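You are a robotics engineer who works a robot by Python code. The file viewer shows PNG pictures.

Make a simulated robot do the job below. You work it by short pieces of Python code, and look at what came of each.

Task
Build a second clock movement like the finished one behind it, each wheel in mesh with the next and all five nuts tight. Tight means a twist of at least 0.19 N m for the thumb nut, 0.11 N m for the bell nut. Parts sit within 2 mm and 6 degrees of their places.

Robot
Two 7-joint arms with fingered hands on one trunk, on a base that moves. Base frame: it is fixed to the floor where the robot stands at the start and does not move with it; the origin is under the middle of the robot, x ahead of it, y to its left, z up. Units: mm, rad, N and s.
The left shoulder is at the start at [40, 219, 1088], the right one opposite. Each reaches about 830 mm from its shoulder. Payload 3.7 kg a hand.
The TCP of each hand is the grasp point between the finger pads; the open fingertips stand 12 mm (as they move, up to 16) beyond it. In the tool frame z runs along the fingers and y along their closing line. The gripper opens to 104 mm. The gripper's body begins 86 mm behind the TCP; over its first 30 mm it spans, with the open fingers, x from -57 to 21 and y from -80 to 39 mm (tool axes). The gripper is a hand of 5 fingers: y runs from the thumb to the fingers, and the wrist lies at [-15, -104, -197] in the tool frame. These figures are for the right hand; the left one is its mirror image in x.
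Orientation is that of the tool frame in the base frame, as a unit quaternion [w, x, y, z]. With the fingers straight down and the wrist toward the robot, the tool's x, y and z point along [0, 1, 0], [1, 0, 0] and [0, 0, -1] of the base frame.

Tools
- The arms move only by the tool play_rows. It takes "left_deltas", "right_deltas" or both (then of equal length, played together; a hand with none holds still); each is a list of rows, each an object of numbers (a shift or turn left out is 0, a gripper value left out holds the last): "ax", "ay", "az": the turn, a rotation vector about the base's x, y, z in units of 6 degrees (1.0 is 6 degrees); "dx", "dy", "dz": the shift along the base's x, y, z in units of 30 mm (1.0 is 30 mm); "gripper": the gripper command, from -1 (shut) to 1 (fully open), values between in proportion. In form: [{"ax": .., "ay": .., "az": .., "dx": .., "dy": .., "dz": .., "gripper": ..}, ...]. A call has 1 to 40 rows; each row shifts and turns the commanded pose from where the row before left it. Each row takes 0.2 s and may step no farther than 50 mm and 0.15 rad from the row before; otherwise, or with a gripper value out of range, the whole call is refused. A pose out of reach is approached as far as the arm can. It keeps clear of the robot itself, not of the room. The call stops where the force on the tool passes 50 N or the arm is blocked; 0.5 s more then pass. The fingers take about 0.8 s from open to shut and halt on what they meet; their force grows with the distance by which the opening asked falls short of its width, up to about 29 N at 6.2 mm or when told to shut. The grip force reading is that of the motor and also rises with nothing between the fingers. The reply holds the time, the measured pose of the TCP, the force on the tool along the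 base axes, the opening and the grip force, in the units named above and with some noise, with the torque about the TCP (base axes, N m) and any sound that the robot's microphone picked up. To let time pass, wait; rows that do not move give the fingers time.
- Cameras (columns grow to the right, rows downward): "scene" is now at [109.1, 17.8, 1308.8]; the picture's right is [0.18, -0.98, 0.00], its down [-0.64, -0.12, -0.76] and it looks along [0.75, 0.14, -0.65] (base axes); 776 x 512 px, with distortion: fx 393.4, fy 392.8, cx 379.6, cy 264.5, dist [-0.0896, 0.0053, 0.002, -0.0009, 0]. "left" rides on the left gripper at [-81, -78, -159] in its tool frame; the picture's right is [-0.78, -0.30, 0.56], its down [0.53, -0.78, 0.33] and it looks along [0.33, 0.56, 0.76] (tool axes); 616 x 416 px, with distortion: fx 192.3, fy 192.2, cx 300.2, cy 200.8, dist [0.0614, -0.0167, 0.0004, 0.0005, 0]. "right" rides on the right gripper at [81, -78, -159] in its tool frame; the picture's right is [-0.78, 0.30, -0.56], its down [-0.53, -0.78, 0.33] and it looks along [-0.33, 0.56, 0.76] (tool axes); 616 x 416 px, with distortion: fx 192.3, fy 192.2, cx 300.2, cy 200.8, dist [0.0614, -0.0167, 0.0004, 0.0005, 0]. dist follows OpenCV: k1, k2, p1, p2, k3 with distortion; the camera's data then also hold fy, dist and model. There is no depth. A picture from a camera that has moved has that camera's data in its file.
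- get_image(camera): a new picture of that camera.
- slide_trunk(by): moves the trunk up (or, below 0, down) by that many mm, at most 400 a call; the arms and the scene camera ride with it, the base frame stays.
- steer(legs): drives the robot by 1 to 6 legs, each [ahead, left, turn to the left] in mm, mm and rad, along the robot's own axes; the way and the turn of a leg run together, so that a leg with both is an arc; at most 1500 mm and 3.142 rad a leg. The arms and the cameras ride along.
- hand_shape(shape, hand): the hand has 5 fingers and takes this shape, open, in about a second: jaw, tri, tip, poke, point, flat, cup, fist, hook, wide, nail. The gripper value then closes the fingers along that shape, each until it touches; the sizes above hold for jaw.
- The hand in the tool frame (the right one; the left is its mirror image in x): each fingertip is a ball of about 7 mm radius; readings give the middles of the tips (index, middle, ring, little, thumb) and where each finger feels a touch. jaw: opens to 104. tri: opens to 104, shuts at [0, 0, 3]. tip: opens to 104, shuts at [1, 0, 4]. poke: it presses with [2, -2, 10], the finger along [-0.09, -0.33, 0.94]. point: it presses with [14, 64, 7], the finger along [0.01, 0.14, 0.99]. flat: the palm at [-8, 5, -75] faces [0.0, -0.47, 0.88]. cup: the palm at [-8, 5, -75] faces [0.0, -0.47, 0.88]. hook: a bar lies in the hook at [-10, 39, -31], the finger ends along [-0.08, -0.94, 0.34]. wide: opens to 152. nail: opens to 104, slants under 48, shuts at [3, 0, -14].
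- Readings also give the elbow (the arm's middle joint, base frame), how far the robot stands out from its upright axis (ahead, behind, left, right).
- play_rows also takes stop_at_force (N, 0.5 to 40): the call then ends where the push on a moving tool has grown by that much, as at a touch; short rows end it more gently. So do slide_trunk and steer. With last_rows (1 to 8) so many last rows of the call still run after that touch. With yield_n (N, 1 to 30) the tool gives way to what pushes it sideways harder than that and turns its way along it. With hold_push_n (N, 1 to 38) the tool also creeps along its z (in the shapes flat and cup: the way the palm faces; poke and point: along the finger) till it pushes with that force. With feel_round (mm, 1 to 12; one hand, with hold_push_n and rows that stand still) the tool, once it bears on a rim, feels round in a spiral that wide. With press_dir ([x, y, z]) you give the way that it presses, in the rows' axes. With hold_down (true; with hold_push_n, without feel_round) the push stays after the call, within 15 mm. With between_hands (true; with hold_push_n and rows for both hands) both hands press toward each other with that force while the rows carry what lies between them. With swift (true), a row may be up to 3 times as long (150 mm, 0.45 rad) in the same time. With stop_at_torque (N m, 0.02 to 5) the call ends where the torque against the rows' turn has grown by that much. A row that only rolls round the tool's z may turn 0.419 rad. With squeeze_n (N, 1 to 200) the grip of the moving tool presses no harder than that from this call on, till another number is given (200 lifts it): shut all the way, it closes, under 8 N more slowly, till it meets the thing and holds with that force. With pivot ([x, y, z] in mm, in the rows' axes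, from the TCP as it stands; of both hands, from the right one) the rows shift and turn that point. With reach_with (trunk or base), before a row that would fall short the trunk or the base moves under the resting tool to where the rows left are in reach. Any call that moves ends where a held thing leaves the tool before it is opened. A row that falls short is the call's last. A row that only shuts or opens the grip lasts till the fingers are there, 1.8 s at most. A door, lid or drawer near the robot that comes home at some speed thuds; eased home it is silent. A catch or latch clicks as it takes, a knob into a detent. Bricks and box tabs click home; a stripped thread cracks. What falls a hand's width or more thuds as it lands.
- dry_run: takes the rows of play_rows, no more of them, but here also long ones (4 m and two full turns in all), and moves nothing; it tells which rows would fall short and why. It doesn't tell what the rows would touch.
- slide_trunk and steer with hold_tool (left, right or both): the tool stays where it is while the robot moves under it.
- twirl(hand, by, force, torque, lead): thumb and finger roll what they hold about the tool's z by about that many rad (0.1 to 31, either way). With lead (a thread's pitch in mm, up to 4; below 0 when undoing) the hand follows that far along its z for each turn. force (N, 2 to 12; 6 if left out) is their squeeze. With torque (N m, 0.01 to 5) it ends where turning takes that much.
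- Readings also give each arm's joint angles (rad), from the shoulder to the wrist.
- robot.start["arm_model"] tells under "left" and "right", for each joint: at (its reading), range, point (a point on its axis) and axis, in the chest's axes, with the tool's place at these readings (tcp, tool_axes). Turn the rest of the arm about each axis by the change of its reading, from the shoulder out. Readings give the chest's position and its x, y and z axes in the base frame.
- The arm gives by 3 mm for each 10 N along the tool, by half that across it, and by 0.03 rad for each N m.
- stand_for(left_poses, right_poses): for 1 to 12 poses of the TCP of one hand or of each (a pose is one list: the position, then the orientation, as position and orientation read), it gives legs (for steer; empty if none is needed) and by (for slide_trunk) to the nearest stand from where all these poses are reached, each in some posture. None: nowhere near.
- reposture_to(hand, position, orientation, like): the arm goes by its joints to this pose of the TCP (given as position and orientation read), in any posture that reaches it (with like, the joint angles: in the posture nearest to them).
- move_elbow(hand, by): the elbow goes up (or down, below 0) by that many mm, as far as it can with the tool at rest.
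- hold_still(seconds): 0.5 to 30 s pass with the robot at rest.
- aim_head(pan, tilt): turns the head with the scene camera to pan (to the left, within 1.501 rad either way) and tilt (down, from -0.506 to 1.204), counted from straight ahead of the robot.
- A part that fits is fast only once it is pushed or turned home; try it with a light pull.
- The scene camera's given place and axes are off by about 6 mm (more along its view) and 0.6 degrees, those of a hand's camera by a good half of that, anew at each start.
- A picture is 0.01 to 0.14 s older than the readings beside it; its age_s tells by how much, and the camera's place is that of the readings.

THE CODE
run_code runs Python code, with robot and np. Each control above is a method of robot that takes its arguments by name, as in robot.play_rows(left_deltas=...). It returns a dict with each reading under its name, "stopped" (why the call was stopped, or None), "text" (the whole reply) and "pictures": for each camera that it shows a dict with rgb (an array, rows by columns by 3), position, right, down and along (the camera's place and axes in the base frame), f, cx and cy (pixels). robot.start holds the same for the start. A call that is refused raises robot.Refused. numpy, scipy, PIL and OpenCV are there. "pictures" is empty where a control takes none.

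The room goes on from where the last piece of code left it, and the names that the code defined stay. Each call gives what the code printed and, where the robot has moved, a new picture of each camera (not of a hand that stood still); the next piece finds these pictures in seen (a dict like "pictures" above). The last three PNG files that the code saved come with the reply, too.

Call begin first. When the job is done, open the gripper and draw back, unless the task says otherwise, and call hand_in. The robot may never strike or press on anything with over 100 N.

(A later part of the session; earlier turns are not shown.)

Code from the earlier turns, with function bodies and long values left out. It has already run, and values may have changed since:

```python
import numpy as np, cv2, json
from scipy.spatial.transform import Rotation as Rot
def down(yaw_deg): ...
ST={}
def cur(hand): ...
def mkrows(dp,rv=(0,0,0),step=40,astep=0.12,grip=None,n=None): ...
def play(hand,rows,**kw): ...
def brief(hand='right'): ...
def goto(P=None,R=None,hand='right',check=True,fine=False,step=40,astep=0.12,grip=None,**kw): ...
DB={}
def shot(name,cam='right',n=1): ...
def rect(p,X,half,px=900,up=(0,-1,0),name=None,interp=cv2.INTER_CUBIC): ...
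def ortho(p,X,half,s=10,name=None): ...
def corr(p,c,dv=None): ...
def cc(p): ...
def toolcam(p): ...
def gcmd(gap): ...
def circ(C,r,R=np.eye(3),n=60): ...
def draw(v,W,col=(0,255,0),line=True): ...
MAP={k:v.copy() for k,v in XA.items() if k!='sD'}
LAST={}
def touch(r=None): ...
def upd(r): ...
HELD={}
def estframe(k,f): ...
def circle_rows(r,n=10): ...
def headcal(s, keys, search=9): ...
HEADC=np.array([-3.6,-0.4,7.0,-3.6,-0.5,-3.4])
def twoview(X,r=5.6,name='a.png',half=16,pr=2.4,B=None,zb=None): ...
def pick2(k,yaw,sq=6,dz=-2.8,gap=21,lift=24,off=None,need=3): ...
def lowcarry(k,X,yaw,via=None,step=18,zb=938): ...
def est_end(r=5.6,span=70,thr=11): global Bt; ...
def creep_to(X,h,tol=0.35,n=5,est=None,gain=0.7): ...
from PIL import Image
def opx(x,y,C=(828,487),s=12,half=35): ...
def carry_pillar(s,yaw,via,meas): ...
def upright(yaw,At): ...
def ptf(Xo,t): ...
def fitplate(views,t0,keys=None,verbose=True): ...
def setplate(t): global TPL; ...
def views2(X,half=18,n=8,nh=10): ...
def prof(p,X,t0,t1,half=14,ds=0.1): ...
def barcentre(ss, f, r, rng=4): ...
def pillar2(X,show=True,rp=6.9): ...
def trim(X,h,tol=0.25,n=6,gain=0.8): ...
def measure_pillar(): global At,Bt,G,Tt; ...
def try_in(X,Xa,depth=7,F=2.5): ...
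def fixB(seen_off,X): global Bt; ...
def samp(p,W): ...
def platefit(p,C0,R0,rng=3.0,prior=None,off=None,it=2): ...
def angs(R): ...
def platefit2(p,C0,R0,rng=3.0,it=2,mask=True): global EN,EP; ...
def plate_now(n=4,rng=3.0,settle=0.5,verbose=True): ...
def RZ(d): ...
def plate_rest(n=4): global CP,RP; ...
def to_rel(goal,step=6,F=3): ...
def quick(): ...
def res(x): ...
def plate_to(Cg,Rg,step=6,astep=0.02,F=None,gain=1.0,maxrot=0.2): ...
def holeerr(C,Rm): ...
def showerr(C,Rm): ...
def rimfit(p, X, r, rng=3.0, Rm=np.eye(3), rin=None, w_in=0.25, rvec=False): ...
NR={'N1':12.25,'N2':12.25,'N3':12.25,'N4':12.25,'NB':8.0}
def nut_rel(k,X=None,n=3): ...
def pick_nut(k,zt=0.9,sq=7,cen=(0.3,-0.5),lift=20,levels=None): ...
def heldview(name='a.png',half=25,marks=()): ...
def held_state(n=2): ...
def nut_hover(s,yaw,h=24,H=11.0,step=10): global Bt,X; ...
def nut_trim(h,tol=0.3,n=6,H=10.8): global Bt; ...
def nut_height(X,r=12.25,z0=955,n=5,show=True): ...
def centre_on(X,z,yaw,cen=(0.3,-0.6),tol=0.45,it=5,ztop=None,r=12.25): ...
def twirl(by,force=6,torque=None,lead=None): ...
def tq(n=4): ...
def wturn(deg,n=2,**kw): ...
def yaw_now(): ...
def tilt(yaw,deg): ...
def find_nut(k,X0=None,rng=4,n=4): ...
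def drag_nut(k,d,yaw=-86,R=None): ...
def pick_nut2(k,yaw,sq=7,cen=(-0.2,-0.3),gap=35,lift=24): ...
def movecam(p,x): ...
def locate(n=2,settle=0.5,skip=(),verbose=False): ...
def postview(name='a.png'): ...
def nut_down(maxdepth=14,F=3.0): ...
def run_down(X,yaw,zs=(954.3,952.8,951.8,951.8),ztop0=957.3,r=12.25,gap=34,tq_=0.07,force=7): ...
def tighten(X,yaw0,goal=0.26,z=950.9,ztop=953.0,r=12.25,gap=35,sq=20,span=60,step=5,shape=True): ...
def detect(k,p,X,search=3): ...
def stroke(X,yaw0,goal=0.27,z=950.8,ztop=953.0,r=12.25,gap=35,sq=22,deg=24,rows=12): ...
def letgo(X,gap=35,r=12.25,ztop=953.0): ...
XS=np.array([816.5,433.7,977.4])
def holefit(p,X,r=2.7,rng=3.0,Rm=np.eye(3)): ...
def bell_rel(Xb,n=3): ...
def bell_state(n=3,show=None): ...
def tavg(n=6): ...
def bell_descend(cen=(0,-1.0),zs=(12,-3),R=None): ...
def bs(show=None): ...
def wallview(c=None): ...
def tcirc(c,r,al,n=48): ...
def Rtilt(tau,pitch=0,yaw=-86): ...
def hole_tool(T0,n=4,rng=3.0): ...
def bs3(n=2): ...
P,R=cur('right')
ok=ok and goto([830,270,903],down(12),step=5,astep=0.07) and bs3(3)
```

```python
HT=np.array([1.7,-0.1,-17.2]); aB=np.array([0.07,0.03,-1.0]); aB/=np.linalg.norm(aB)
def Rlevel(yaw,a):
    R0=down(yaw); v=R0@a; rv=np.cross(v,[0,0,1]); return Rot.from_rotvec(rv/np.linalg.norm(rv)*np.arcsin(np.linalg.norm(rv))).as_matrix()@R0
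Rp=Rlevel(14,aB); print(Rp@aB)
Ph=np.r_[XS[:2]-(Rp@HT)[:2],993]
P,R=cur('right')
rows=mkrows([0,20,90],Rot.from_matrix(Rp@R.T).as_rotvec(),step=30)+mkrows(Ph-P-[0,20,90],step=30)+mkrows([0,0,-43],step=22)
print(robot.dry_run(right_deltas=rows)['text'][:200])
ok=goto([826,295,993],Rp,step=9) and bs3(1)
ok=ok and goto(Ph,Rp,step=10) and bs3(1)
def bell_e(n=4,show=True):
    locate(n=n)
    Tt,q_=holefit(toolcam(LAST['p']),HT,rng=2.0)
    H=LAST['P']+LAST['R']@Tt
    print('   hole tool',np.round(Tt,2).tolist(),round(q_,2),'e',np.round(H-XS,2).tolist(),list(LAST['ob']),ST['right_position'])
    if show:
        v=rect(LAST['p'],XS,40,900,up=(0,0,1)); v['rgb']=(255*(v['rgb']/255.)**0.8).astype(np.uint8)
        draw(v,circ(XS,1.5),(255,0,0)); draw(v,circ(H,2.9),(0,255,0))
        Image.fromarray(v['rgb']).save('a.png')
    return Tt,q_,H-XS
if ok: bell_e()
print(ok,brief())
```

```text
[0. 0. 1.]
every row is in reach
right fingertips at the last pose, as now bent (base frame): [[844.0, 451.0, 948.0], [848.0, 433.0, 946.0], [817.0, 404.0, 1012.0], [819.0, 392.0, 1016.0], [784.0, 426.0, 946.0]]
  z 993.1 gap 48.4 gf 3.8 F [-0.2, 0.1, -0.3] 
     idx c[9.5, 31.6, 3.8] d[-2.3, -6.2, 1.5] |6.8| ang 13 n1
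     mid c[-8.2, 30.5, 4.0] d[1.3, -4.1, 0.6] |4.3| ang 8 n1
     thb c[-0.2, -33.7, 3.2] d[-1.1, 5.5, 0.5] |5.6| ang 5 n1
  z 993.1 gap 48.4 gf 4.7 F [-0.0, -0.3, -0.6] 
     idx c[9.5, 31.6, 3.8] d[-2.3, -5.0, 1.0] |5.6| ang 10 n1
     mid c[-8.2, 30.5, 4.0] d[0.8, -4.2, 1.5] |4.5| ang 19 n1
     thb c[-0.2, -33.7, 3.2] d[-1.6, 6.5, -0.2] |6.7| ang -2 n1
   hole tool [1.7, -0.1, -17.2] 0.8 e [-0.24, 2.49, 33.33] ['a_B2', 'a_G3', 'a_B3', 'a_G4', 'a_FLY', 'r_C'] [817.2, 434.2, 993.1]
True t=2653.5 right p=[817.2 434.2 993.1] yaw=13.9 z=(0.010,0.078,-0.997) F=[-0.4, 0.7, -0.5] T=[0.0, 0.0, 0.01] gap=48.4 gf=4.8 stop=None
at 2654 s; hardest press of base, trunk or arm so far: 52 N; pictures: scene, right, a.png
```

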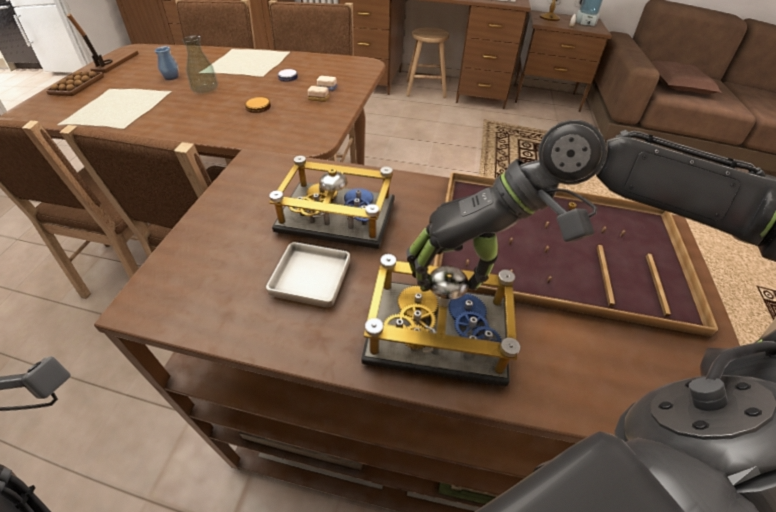

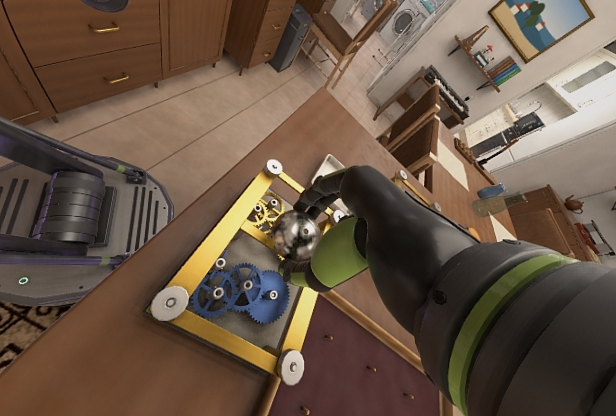

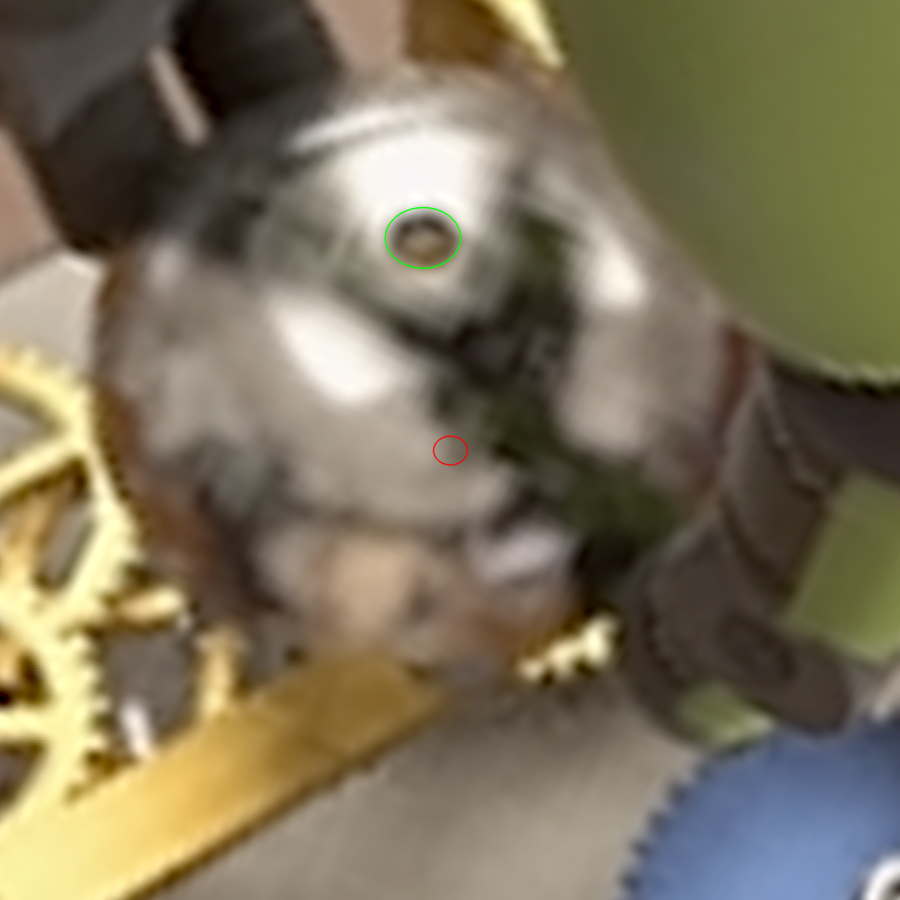

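```python
def bell_trim(h,tol=0.35,n=7):
    for i in range(n):
        Tt,q_,e=bell_e(3,show=False)
        if q_<0.45: e=LAST['P']+LAST['R']@HT-XS
        e[2]-=h
        if np.abs(e[:2]).max()<tol and abs(e[2])<0.9: return True
        d=-0.8*e
        if abs(e[2])>3: d=-e
        if abs(e[2])<0.5: d[2]=0
        play('right',mkrows(d,step=4) if np.linalg.norm(d)>5 else mkrows(d,n=2),stop_at_force=2.5)
        if ST['stopped']: print(brief(),touch()); return False
    return False
print(bell_trim(10,tol=1.0)); print(bell_trim(4.5)); bell_e(8); print(brief(),touch())
```

```text
hole tool [1.7, -0.1, -17.2] 0.81 e [-0.22, 2.5, 33.34] ['a_B2', 'a_G3', 'a_B3', 'a_G4', 'a_FLY', 'r_C'] [817.2, 434.2, 993.1]
   hole tool [1.1, 1.1, -17.2] 0.39 e [0.71, 0.31, 9.54] ['a_B2', 'a_G3', 'a_B3', 'a_G4', 'a_FLY', 'r_C'] [816.9, 433.3, 968.8]
True
   hole tool [0.9, 1.3, -17.2] 0.39 e [0.9, 0.12, 9.55] ['a_B2', 'a_G3', 'a_B3', 'a_G4', 'a_FLY', 'r_C'] [816.9, 433.2, 968.9]
   hole tool [0.9, 0.7, -17.2] 0.36 e [0.46, -0.52, 4.13] ['a_B2', 'a_G3', 'a_B3', 'a_G4', 'a_FLY', 'r_C'] [815.7, 432.2, 963.5]
   hole tool [0.9, 1.1, -17.2] 0.25 e [1.63, -0.61, 4.75] ['a_B2', 'a_G3', 'a_B3', 'a_G4', 'a_FLY', 'r_C'] [816.9, 431.4, 965.0]
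True
   hole tool [0.9, 1.3, -17.2] 0.28 e [1.73, -0.48, 4.73] ['a_B2', 'a_G3', 'a_B3', 'a_G4', 'a_FLY', 'r_C'] [816.9, 431.3, 964.9]
t=2659.8 right p=[816.9 431.3 964.9] yaw=13.8 z=(0.010,0.078,-0.997) F=[1.3, 0.4, -0.9] T=[0.02, -0.03, 0.02] gap=48.4 gf=4.8 stop=None [[6.7, 26.2, 4.8], [-7.3, 26.0, 4.9], None, None, [-1.5, -27.7, 3.0]]
at 2660 s; hardest press of base, trunk or arm so far: 52 N; pictures: scene, right, a.png
```

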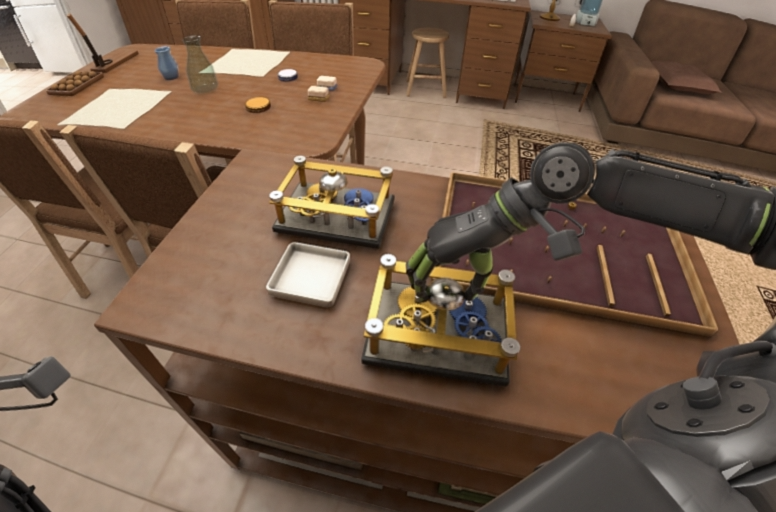

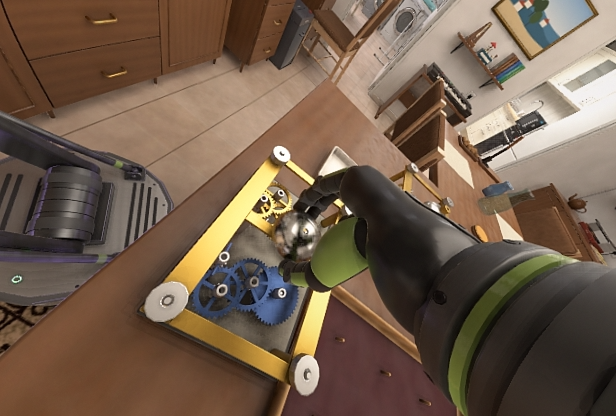

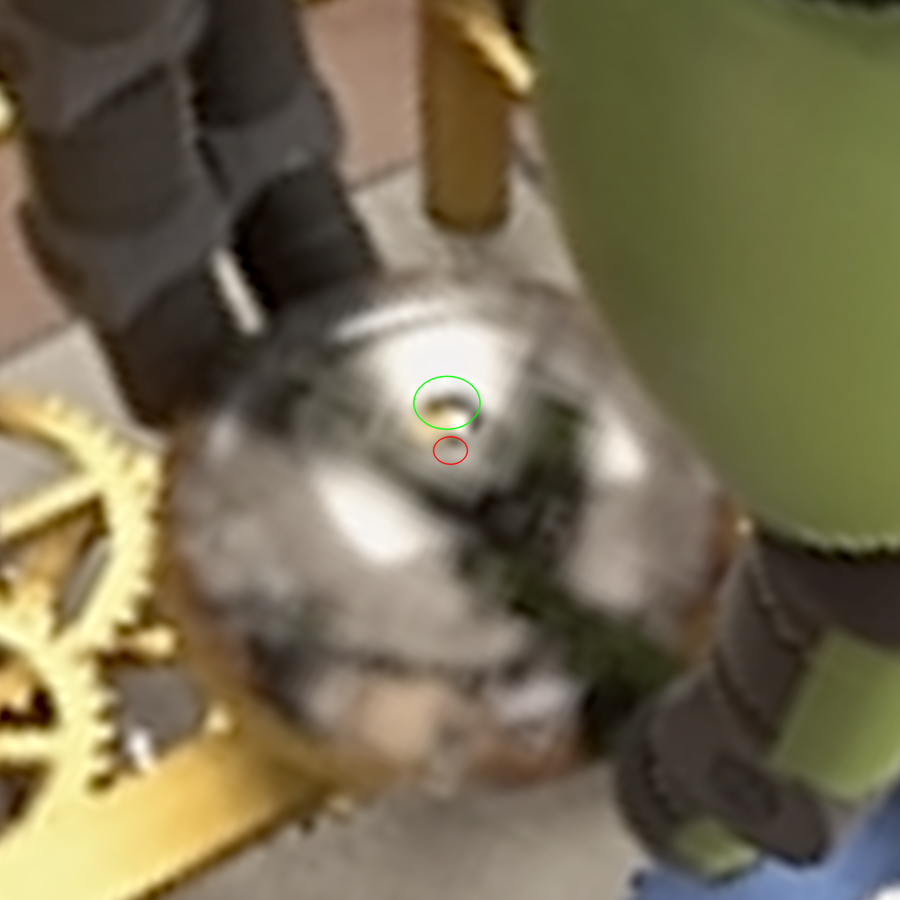

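```python
def bview():
    locate(n=6); H=LAST['P']+LAST['R']@HT
    print('   e',np.round(H-XS,2).tolist(),list(LAST['ob']),ST['right_position'])
    v=rect(LAST['p'],XS,22,800,up=(0,0,1)); v['rgb']=(255*(v['rgb']/255.)**0.8).astype(np.uint8)
    s=corr(shot('tmp2','scene',8),np.zeros(6),HEADC); w=rect(s,XS-[0,0,10],45,800,up=(0,0,1))
    draw(v,circ(XS,1.5),(255,0,0)); draw(v,circ(H,2.9),(0,255,0))
    Image.fromarray(np.hstack([v['rgb'],w['rgb']])).save('a.png'); return H-XS
play('right',mkrows([0,0,-8],n=12),stop_at_force=2.0); print(brief(),touch())
tavg(2); bview()
```

```text
t=2662.4 right p=[816.  431.3 957.4] yaw=13.8 z=(0.011,0.075,-0.997) F=[0.1, 0.1, 0.1] T=[-0.02, 0.0, -0.01] gap=46.7 gf=4.9 stop=None [[6.8, 26.5, 3.2], [-7.7, 26.0, 4.0], None, None, [-1.5, -27.5, 3.6]]
  z 957.1 gap 46.7 gf 4.9 F [0.3, 0.7, -0.5] 
     idx c[9.3, 30.4, 4.6] d[-2.4, -4.4, -0.6] |5.1| ang -7 n2
     mid c[-8.7, 30.1, 4.4] d[0.2, -4.4, -0.3] |4.4| ang -4 n2
     thb c[0.5, -32.4, 2.8] d[-1.8, 4.5, 1.9] |5.2| ang 21 n2
   e [-0.51, -0.74, -2.66] ['a_B2', 'a_G3', 'a_B3', 'a_G4', 'a_FLY', 'r_C'] [815.8, 431.3, 957.1]
at 2664 s; hardest press of base, trunk or arm so far: 52 N; pictures: scene, right, a.png
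```

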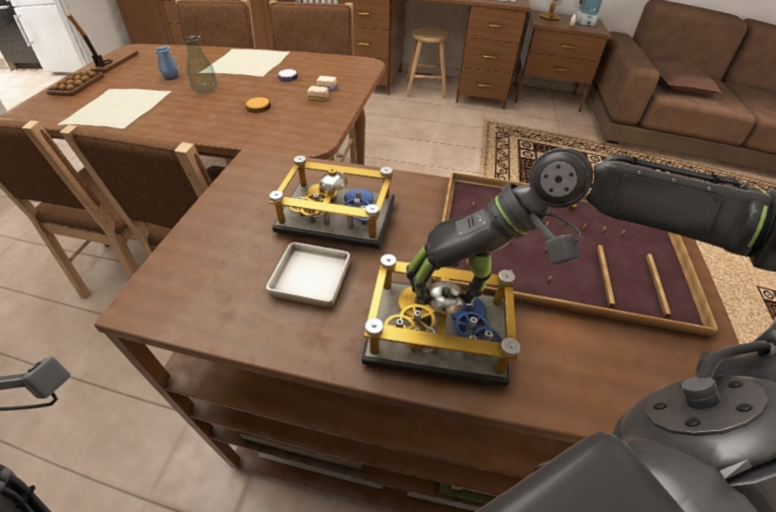

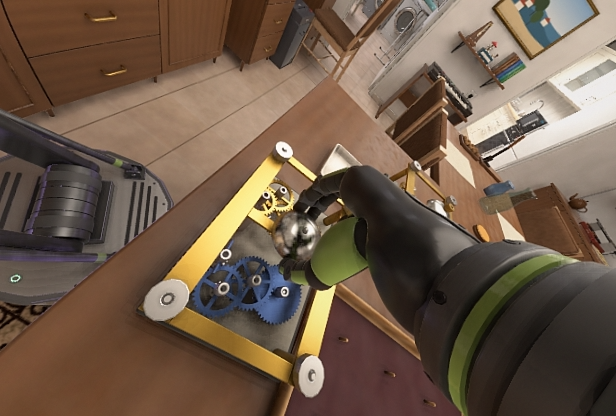

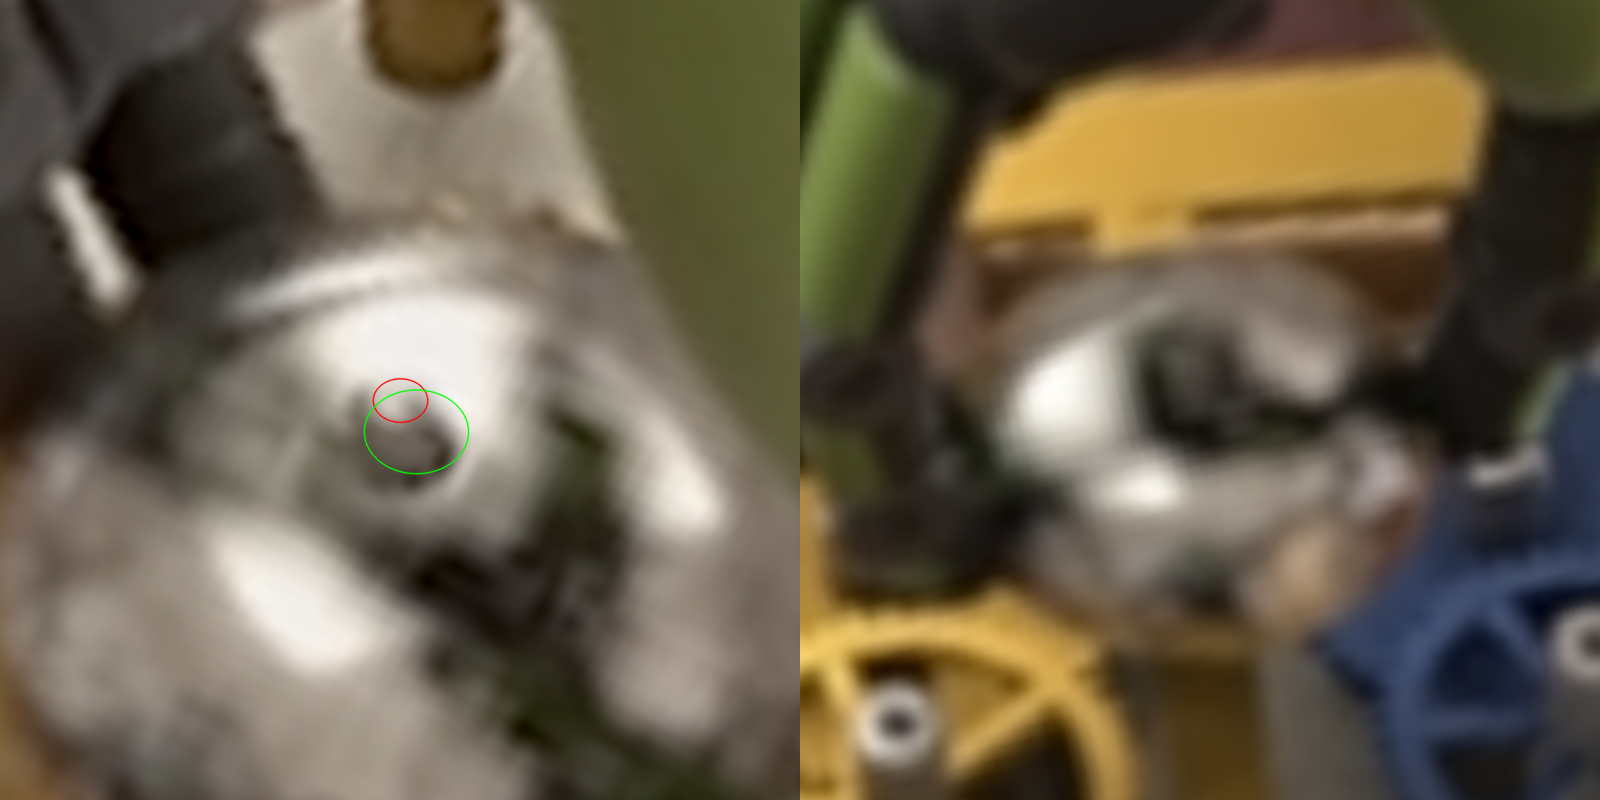

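```python
play('right',mkrows([0.3,0.3,-9],n=12),stop_at_force=2.0); print(brief(),touch())
tavg(2); bview()
```

```text
t=2666.1 right p=[815.6 430.  951.7] yaw=14.0 z=(0.009,0.079,-0.997) F=[-0.3, 1.1, -0.2] T=[0.0, -0.02, 0.0] gap=46.7 gf=5.0 stop=stopped in row 8 (right hand): the force on the tool changed by as much as was asked; the commanded pose now lies on the row's line, as far along as the tool got [[7.3, 26.5, 3.6], [-8.4, 26.1, 4.2], None, None, [-0.5, -28.1, 3.4]]
  z 951.7 gap 46.7 gf 5.0 F [0.4, 0.4, -0.5] 
     idx c[9.3, 30.4, 4.6] d[-2.1, -4.9, -0.9] |5.4| ang -10 n2
     mid c[-8.7, 30.1, 4.4] d[0.4, -4.0, -0.2] |4.0| ang -2 n2
     thb c[0.5, -32.4, 2.8] d[-1.3, 4.7, 1.2] |5.0| ang 14 n2
   e [-0.63, -0.62, -7.66] ['a_B2', 'a_G3', 'a_B3', 'a_G4', 'a_FLY', 'r_C'] [815.6, 430.1, 951.7]
at 2668 s; hardest press of base, trunk or arm so far: 52 N; pictures: scene, right, a.png
```

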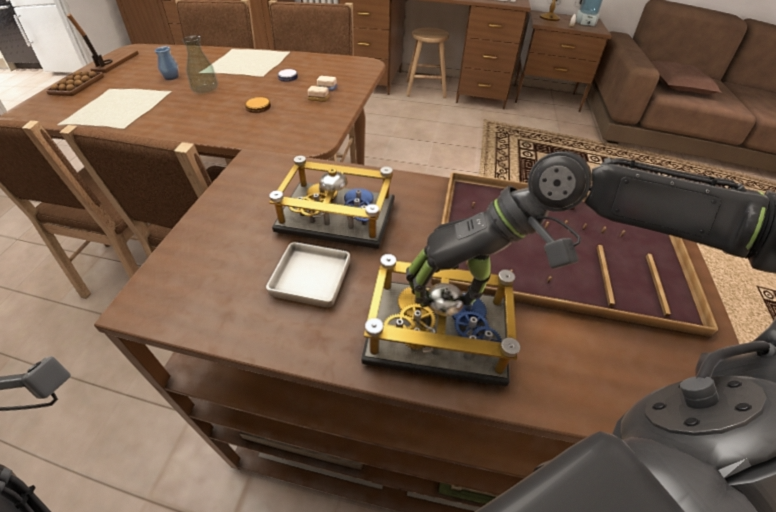

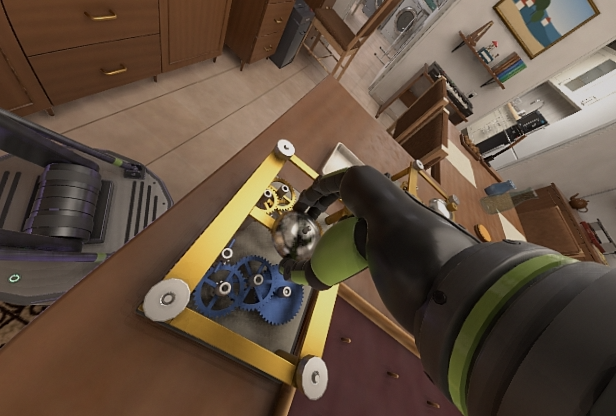

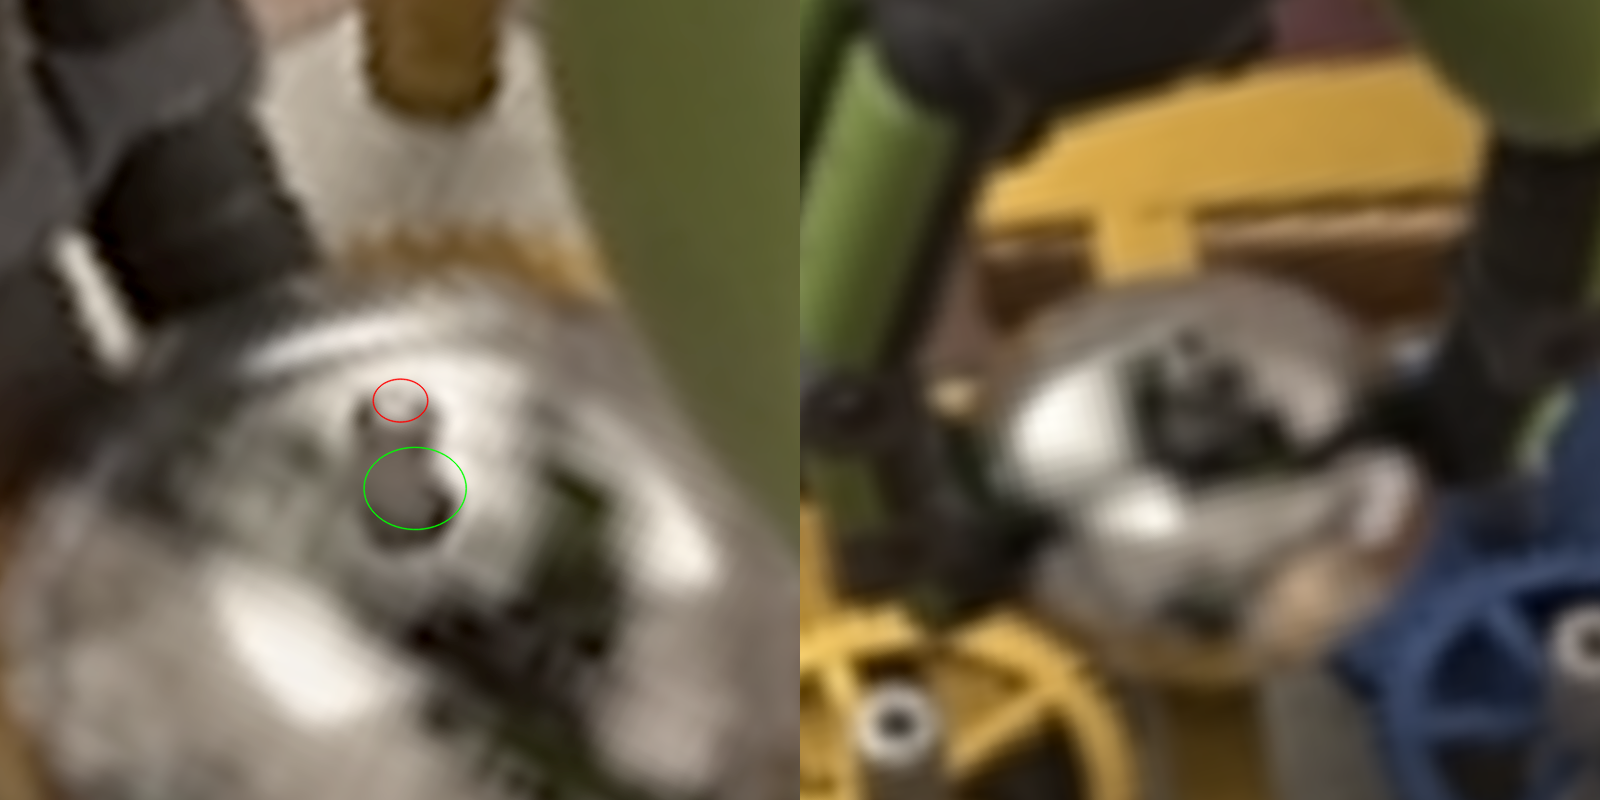

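```python
play('right',mkrows([0,0,0],grip=gcmd(64),n=5)); upd(robot.hold_still(seconds=0.5)); print(touch())
play('right',mkrows([0,0,50],step=7),stop_at_force=3); print(brief())
ok=goto([812,425,1010],down(20),step=10,astep=0.06)
locate(n=8,verbose=True); DB['bellon']=LAST['p']
v=rect(LAST['p'],XS-[0,0,18],40,800,up=(0,0,1)); v['rgb']=(255*(v['rgb']/255.)**0.85).astype(np.uint8)
draw(v,circ(XS,1.5),(255,0,0)); draw(v,circ(np.r_[XS[:2],968.3],2.7),(0,255,0)); draw(v,circ(np.r_[XS[:2],948.3],26.5),(0,255,0))
Xm=MAP['f_NB']; w=rect(cc(DB['f4']),Xm-[0,0,19.7],40,800,up=(0,0,1)); draw(w,circ(Xm,8),(255,0,0)); draw(w,circ(np.r_[Xm[:2],968.3],8),(0,255,0)); draw(w,circ(np.r_[Xm[:2],948.3],26.5),(0,255,0))
Image.fromarray(np.hstack([v['rgb'],w['rgb']])).save('a.png')
```

```text
None
t=2672.6 right p=[ 817.1  431.7 1002.4] yaw=13.9 z=(0.014,0.076,-0.997) F=[0.2, -0.4, -0.7] T=[0.04, -0.02, 0.0] gap=63.6 gf=0.1 stop=None
loc [ 811.9  425.2 1010.9] read [ 811.4  423.6 1010.2] cam [ 812.6  424.1 1011.1] n 6 rms 0.23
at 2674 s; hardest press of base, trunk or arm so far: 52 N; pictures: scene, right, a.png
```

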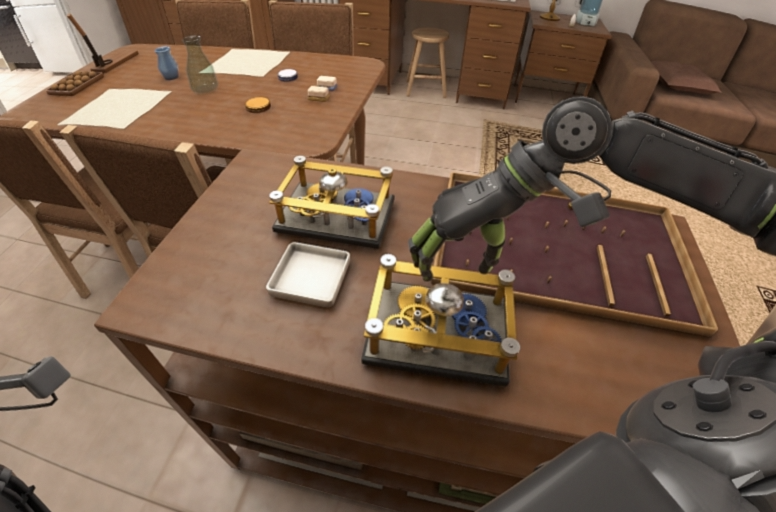

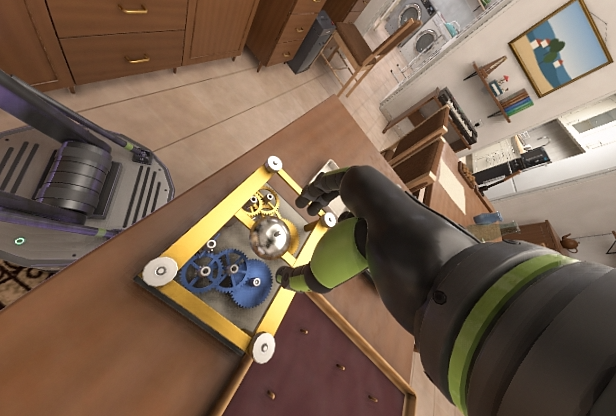

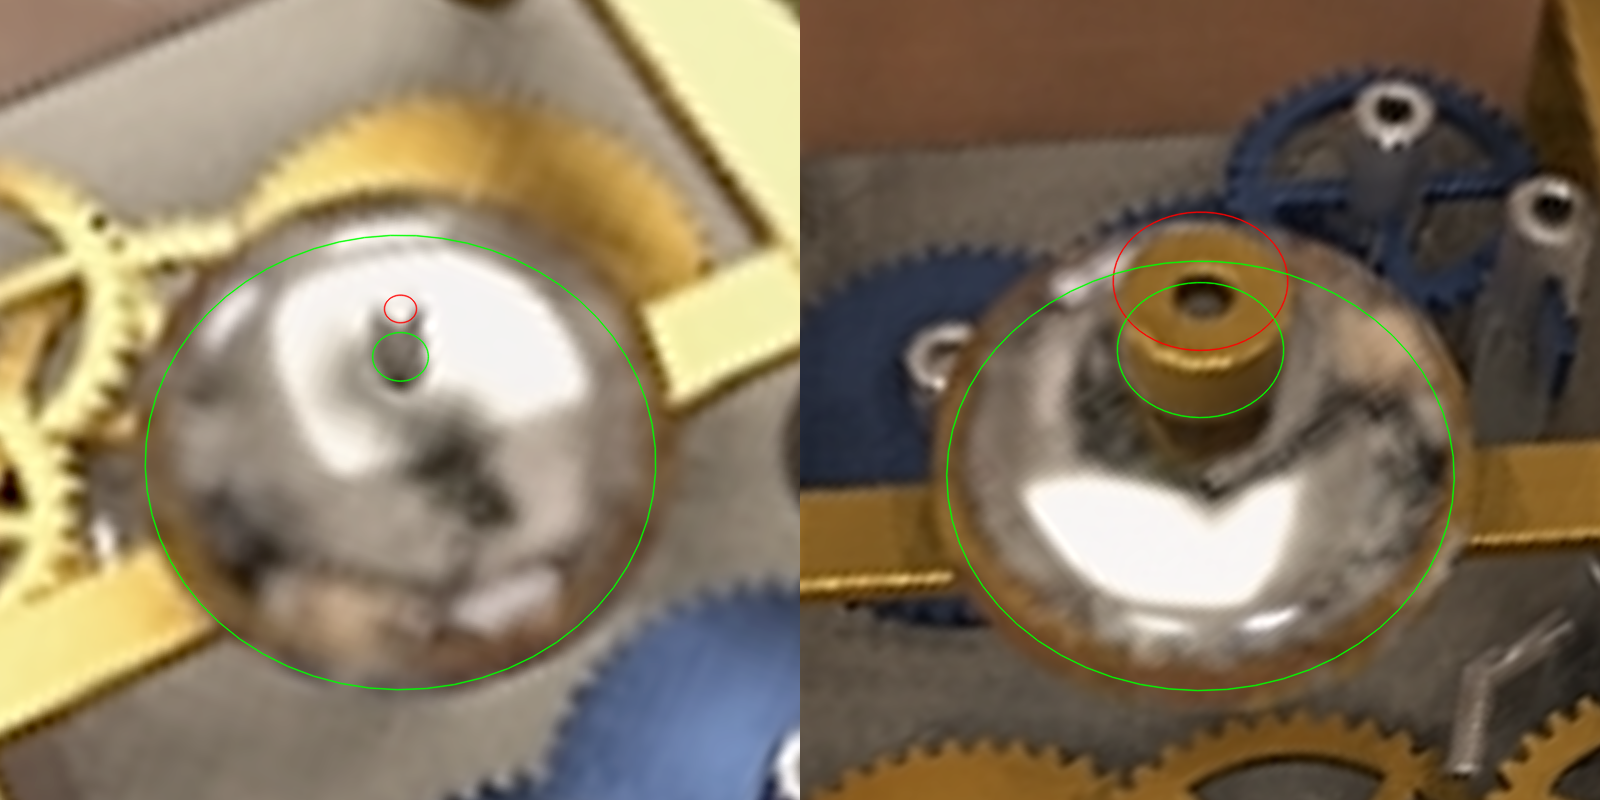

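```python
play('right',mkrows([0,0,0],grip=gcmd(28),n=3))
ok=goto([790,300,1015],down(-10),step=25,astep=0.12)
ok=ok and goto([690,160,960],down(-60),step=25,astep=0.12)
ok=ok and goto(MAP['NB']+[0,0,45],down(-92),step=25,astep=0.12)
print(ok,brief(),ST['right_elbow'])
Xn,q_=find_nut('NB',rng=4,n=8); DB['nb1']=LAST['p']
v=rect(LAST['p'],Xn-[0,0,6],16,700,up=(0,0,1)); v['rgb']=(255*(v['rgb']/255.)**0.7).astype(np.uint8)
draw(v,circ(Xn,8.0)); draw(v,circ(Xn,2.7)); draw(v,circ(np.r_[Xn[:2],865.5],8.0),(255,0,0))
Image.fromarray(np.hstack([v['rgb'],ortho(LAST['p'],np.r_[Xn[:2],866],50,s=7)[:700,:700]])).save('a.png')
```

```text
True t=2681.6 right p=[594.1  27.  924. ] yaw=-91.7 z=(0.000,0.010,-1.000) F=[-0.2, -0.8, 0.9] T=[0.02, -0.02, 0.02] gap=26.4 gf=0.1 stop=None [509.7, 421.0, 1126.6]
   NB [594.8, 29.6, 880.3] 2.13 loc []
at 2682 s; hardest press of base, trunk or arm so far: 52 N; pictures: scene, right, a.png
```

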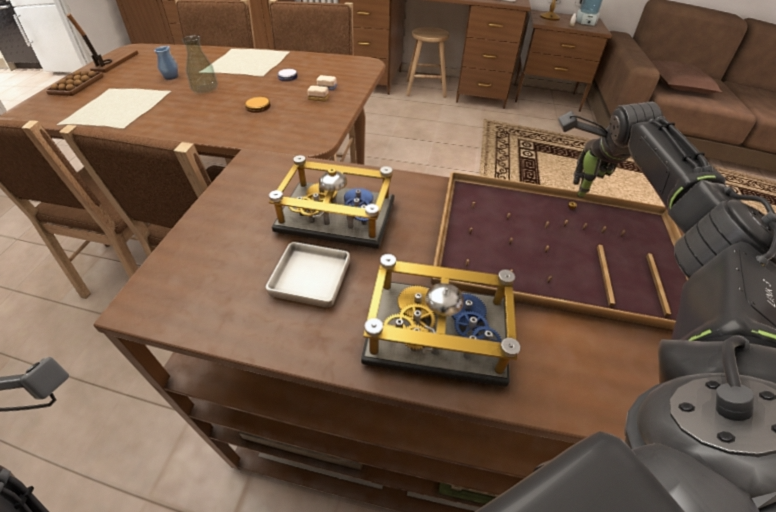

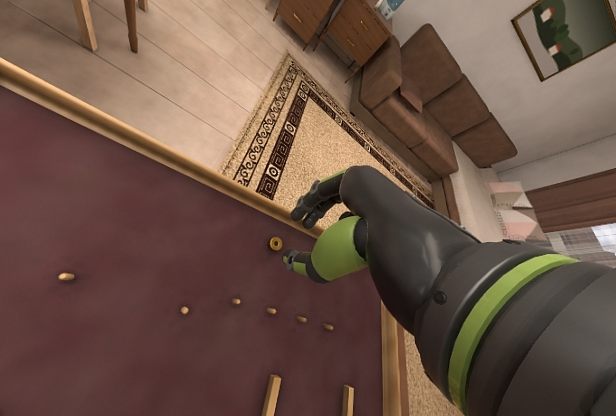

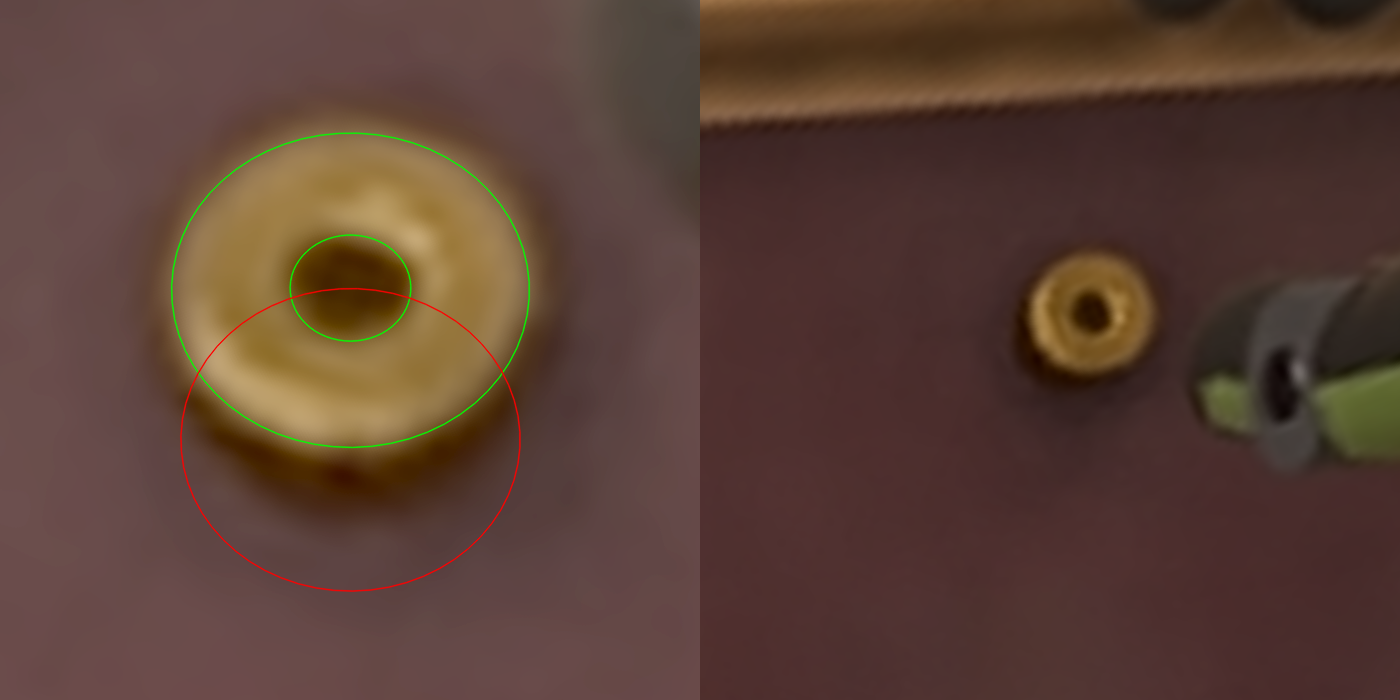

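```python
def tri2(obs):
    A=np.zeros((3,3));b=np.zeros(3)
    for p,Xd in obs:
        o=np.array(p['position']); v=Xd-o; v/=np.linalg.norm(v); M=np.eye(3)-np.outer(v,v); A+=M; b+=M@o
    return np.linalg.solve(A,b)
obs=[(DB['nb1'],Xn)]
play('right',mkrows([0,0,0],grip=gcmd(23),n=3))
for P_,yw in (([565,40,900],-100),([600,70,900],-75),([640,30,900],-110)):
    ok=goto(P_,down(yw),step=15,astep=0.1)
    Xd,q_=find_nut('NB',Xn,rng=5,n=6); obs.append((LAST['p'],Xd)); print(np.round(LAST['p']['position']-Xd))
Xt=tri2(obs); print('top',Xt)
for p,Xd in obs:
    o=np.array(p['position']); v=Xd-o; print(np.round(o+v*(Xt[2]-o[2])/v[2]-Xt,2))
ims=[]
for p,Xd in obs[1:]:
    o=np.array(p['position']); v=Xd-o; Xc=o+v*(Xt[2]-o[2])/v[2]
    w=rect(p,Xc-[0,0,5],16,600,up=(0,0,1)); w['rgb']=(255*(w['rgb']/255.)**0.6).astype(np.uint8)
    draw(w,circ(Xc,8.2)); draw(w,circ(np.r_[Xc[:2],865.5],8.2),(255,0,0)); ims.append(w['rgb'])
Image.fromarray(np.hstack(ims)).save('a.png')
```

```text
   NB [595.5, 28.6, 880.3] 2.57 loc []
[ 67.  79. 187.]
   NB [592.2, 30.0, 880.3] 1.46 loc []
[ 70. 143. 186.]
   NB [594.9, 29.2, 880.3] 1.83 loc []
[151.  51. 187.]
top [593.3  28.4 878.2]
[0.7 0.4 0. ]
[ 1.4 -0.7  0. ]
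[-1.9 -0.1  0. ]
[-0.1  0.2  0. ]
at 2690 s; hardest press of base, trunk or arm so far: 52 N; pictures: scene, right, a.png
```

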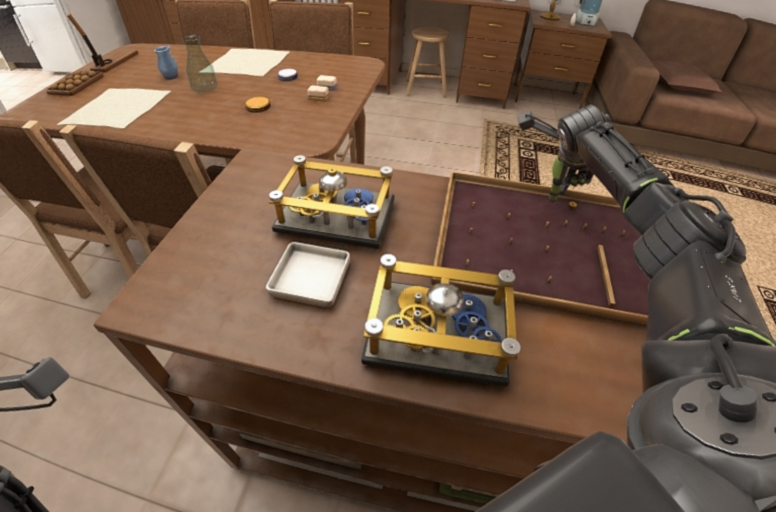

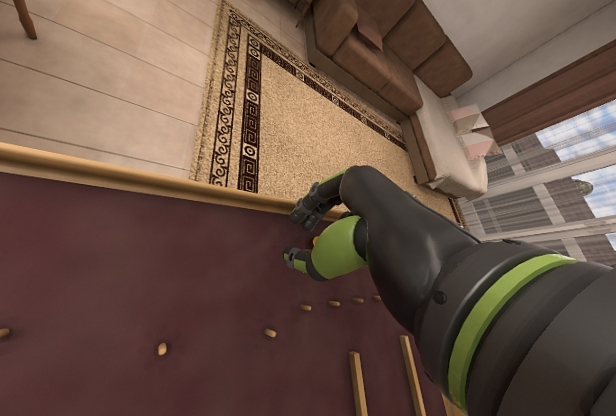

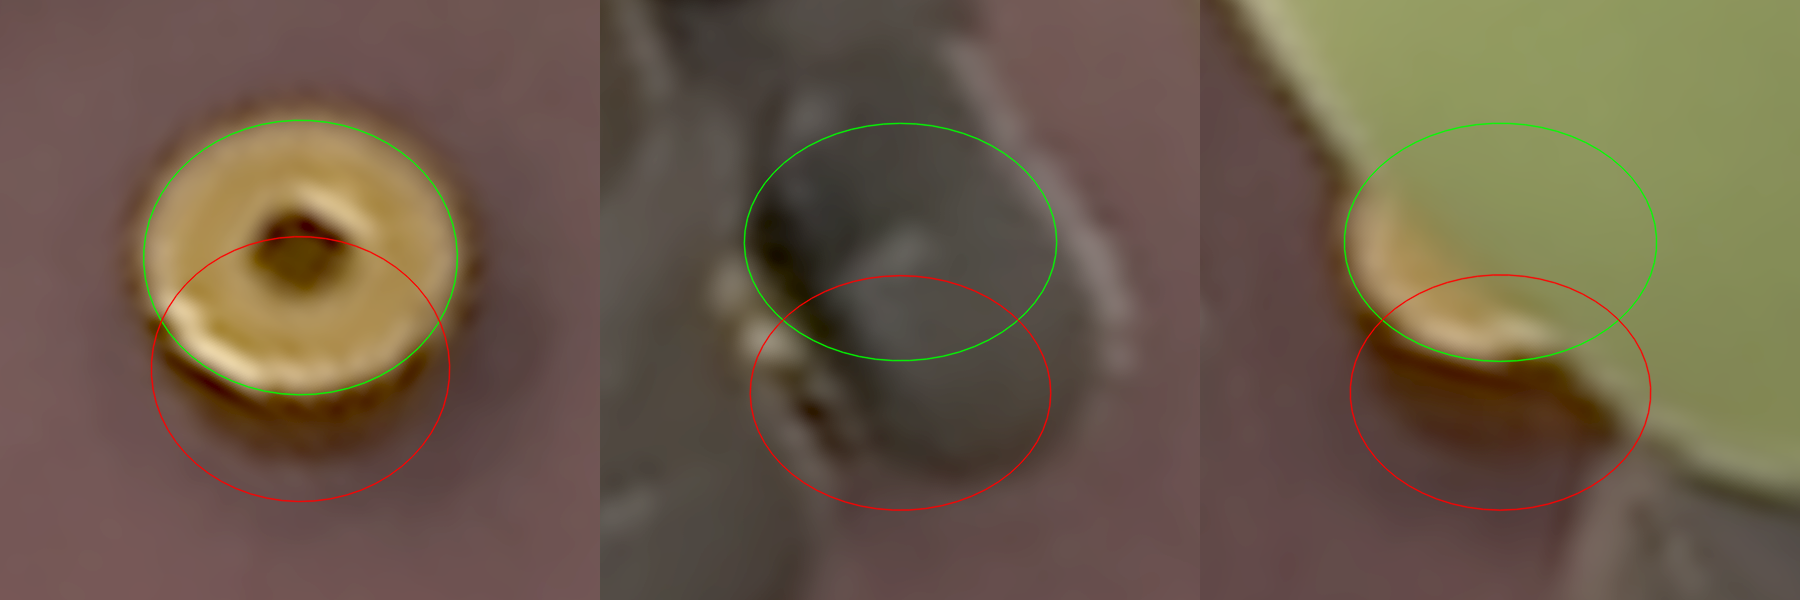

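```python
NR['NB']=8.2
MAP['NB']=np.array([593.8,28.0,877.3])
play('right',mkrows([0,0,20],step=10))
ok=pick_nut2('NB',-88,sq=6,cen=(0.0,0.6),gap=24,lift=10)
print(ok,brief(),touch())
heldview([]) if False else None
p=toolcam(cc(shot('tmp','right',6))); v=rect(p,HELD['top']+[0,0,4],24,800,up=(0,0,-1)); v['rgb']=(255*(v['rgb']/255.)**0.6).astype(np.uint8); Image.fromarray(v['rgb']).save('a.png')
```

```text
NB [593.3, 27.3, 877.3] 2.18 loc []
   nut in tool [-0.86, 0.25, 42.13] q 2.09 loc 0 z 919.4 read 919.2
   nut in tool [-0.77, 0.81, 14.31] q 2.11 loc 0 z 891.6 read 890.0
   nut in tool [-0.59, 0.82, 14.32] q 2.1 loc 0 z 891.6 read 890.1
   nut in tool [0.63, 1.06, 2.03] q 2.27 loc 0 z 879.3 read 878.4
   nut in tool [0.6, 1.01, 2.12] q 2.27 loc 0 z 879.4 read 878.5
   nut in tool [-0.91, -0.02, 0.97] q 2.19 loc 0 z 878.3 read 879.6
t=2701.7 right p=[594.2  27.5 876.8] yaw=-88.3 z=(0.002,0.004,-1.000) F=[-0.1, 1.3, -0.1] T=[0.0, 0.01, -0.01] gap=24.4 gf=0.0 stop=stopped in row 6 (right hand): the force on the tool changed by as much as was asked; the commanded pose now lies on the row's line, as far along as the tool got None
   nut in tool [0.17, -0.24, -0.33] q 2.4 loc 0 z 877.0 read 876.8
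t=2704.4 right p=[594.   27.4 877. ] yaw=-88.3 z=(0.004,0.002,-1.000) F=[-0.4, -0.9, 2.6] T=[-0.01, 0.03, 0.03] gap=4.7 gf=6.3 stop=None [[5.2, 6.9, 5.3], [-6.8, 6.7, 7.0], None, None, [-0.5, -7.8, 3.7]]
   nut in tool [0.3, 0.54, -0.35] q 1.95 loc 0 z 877.0 read 876.9
  t 2706.5 top [0.2, 0.4, -0.3] 1.8 gap 5.0 gf 6.1 [[5.0, 7.1, 5.0], [-4.6, 5.7, 4.5], [-0.3, -7.0, 3.2]] [[9.2, 9.8, 3.8], [-9.3, 8.2, 4.8], [-0.1, -13.1, 2.2]] None
True t=2706.5 right p=[594.3  27.9 885.3] yaw=-88.3 z=(0.002,0.004,-1.000) F=[0.1, 0.1, -0.4] T=[-0.01, 0.03, 0.02] gap=5.0 gf=6.1 stop=None [[5.0, 7.1, 5.0], [-4.6, 5.7, 4.5], None, None, [-0.3, -7.0, 3.2]]
at 2706 s; hardest press of base, trunk or arm so far: 52 N; pictures: scene, right, a.png
```

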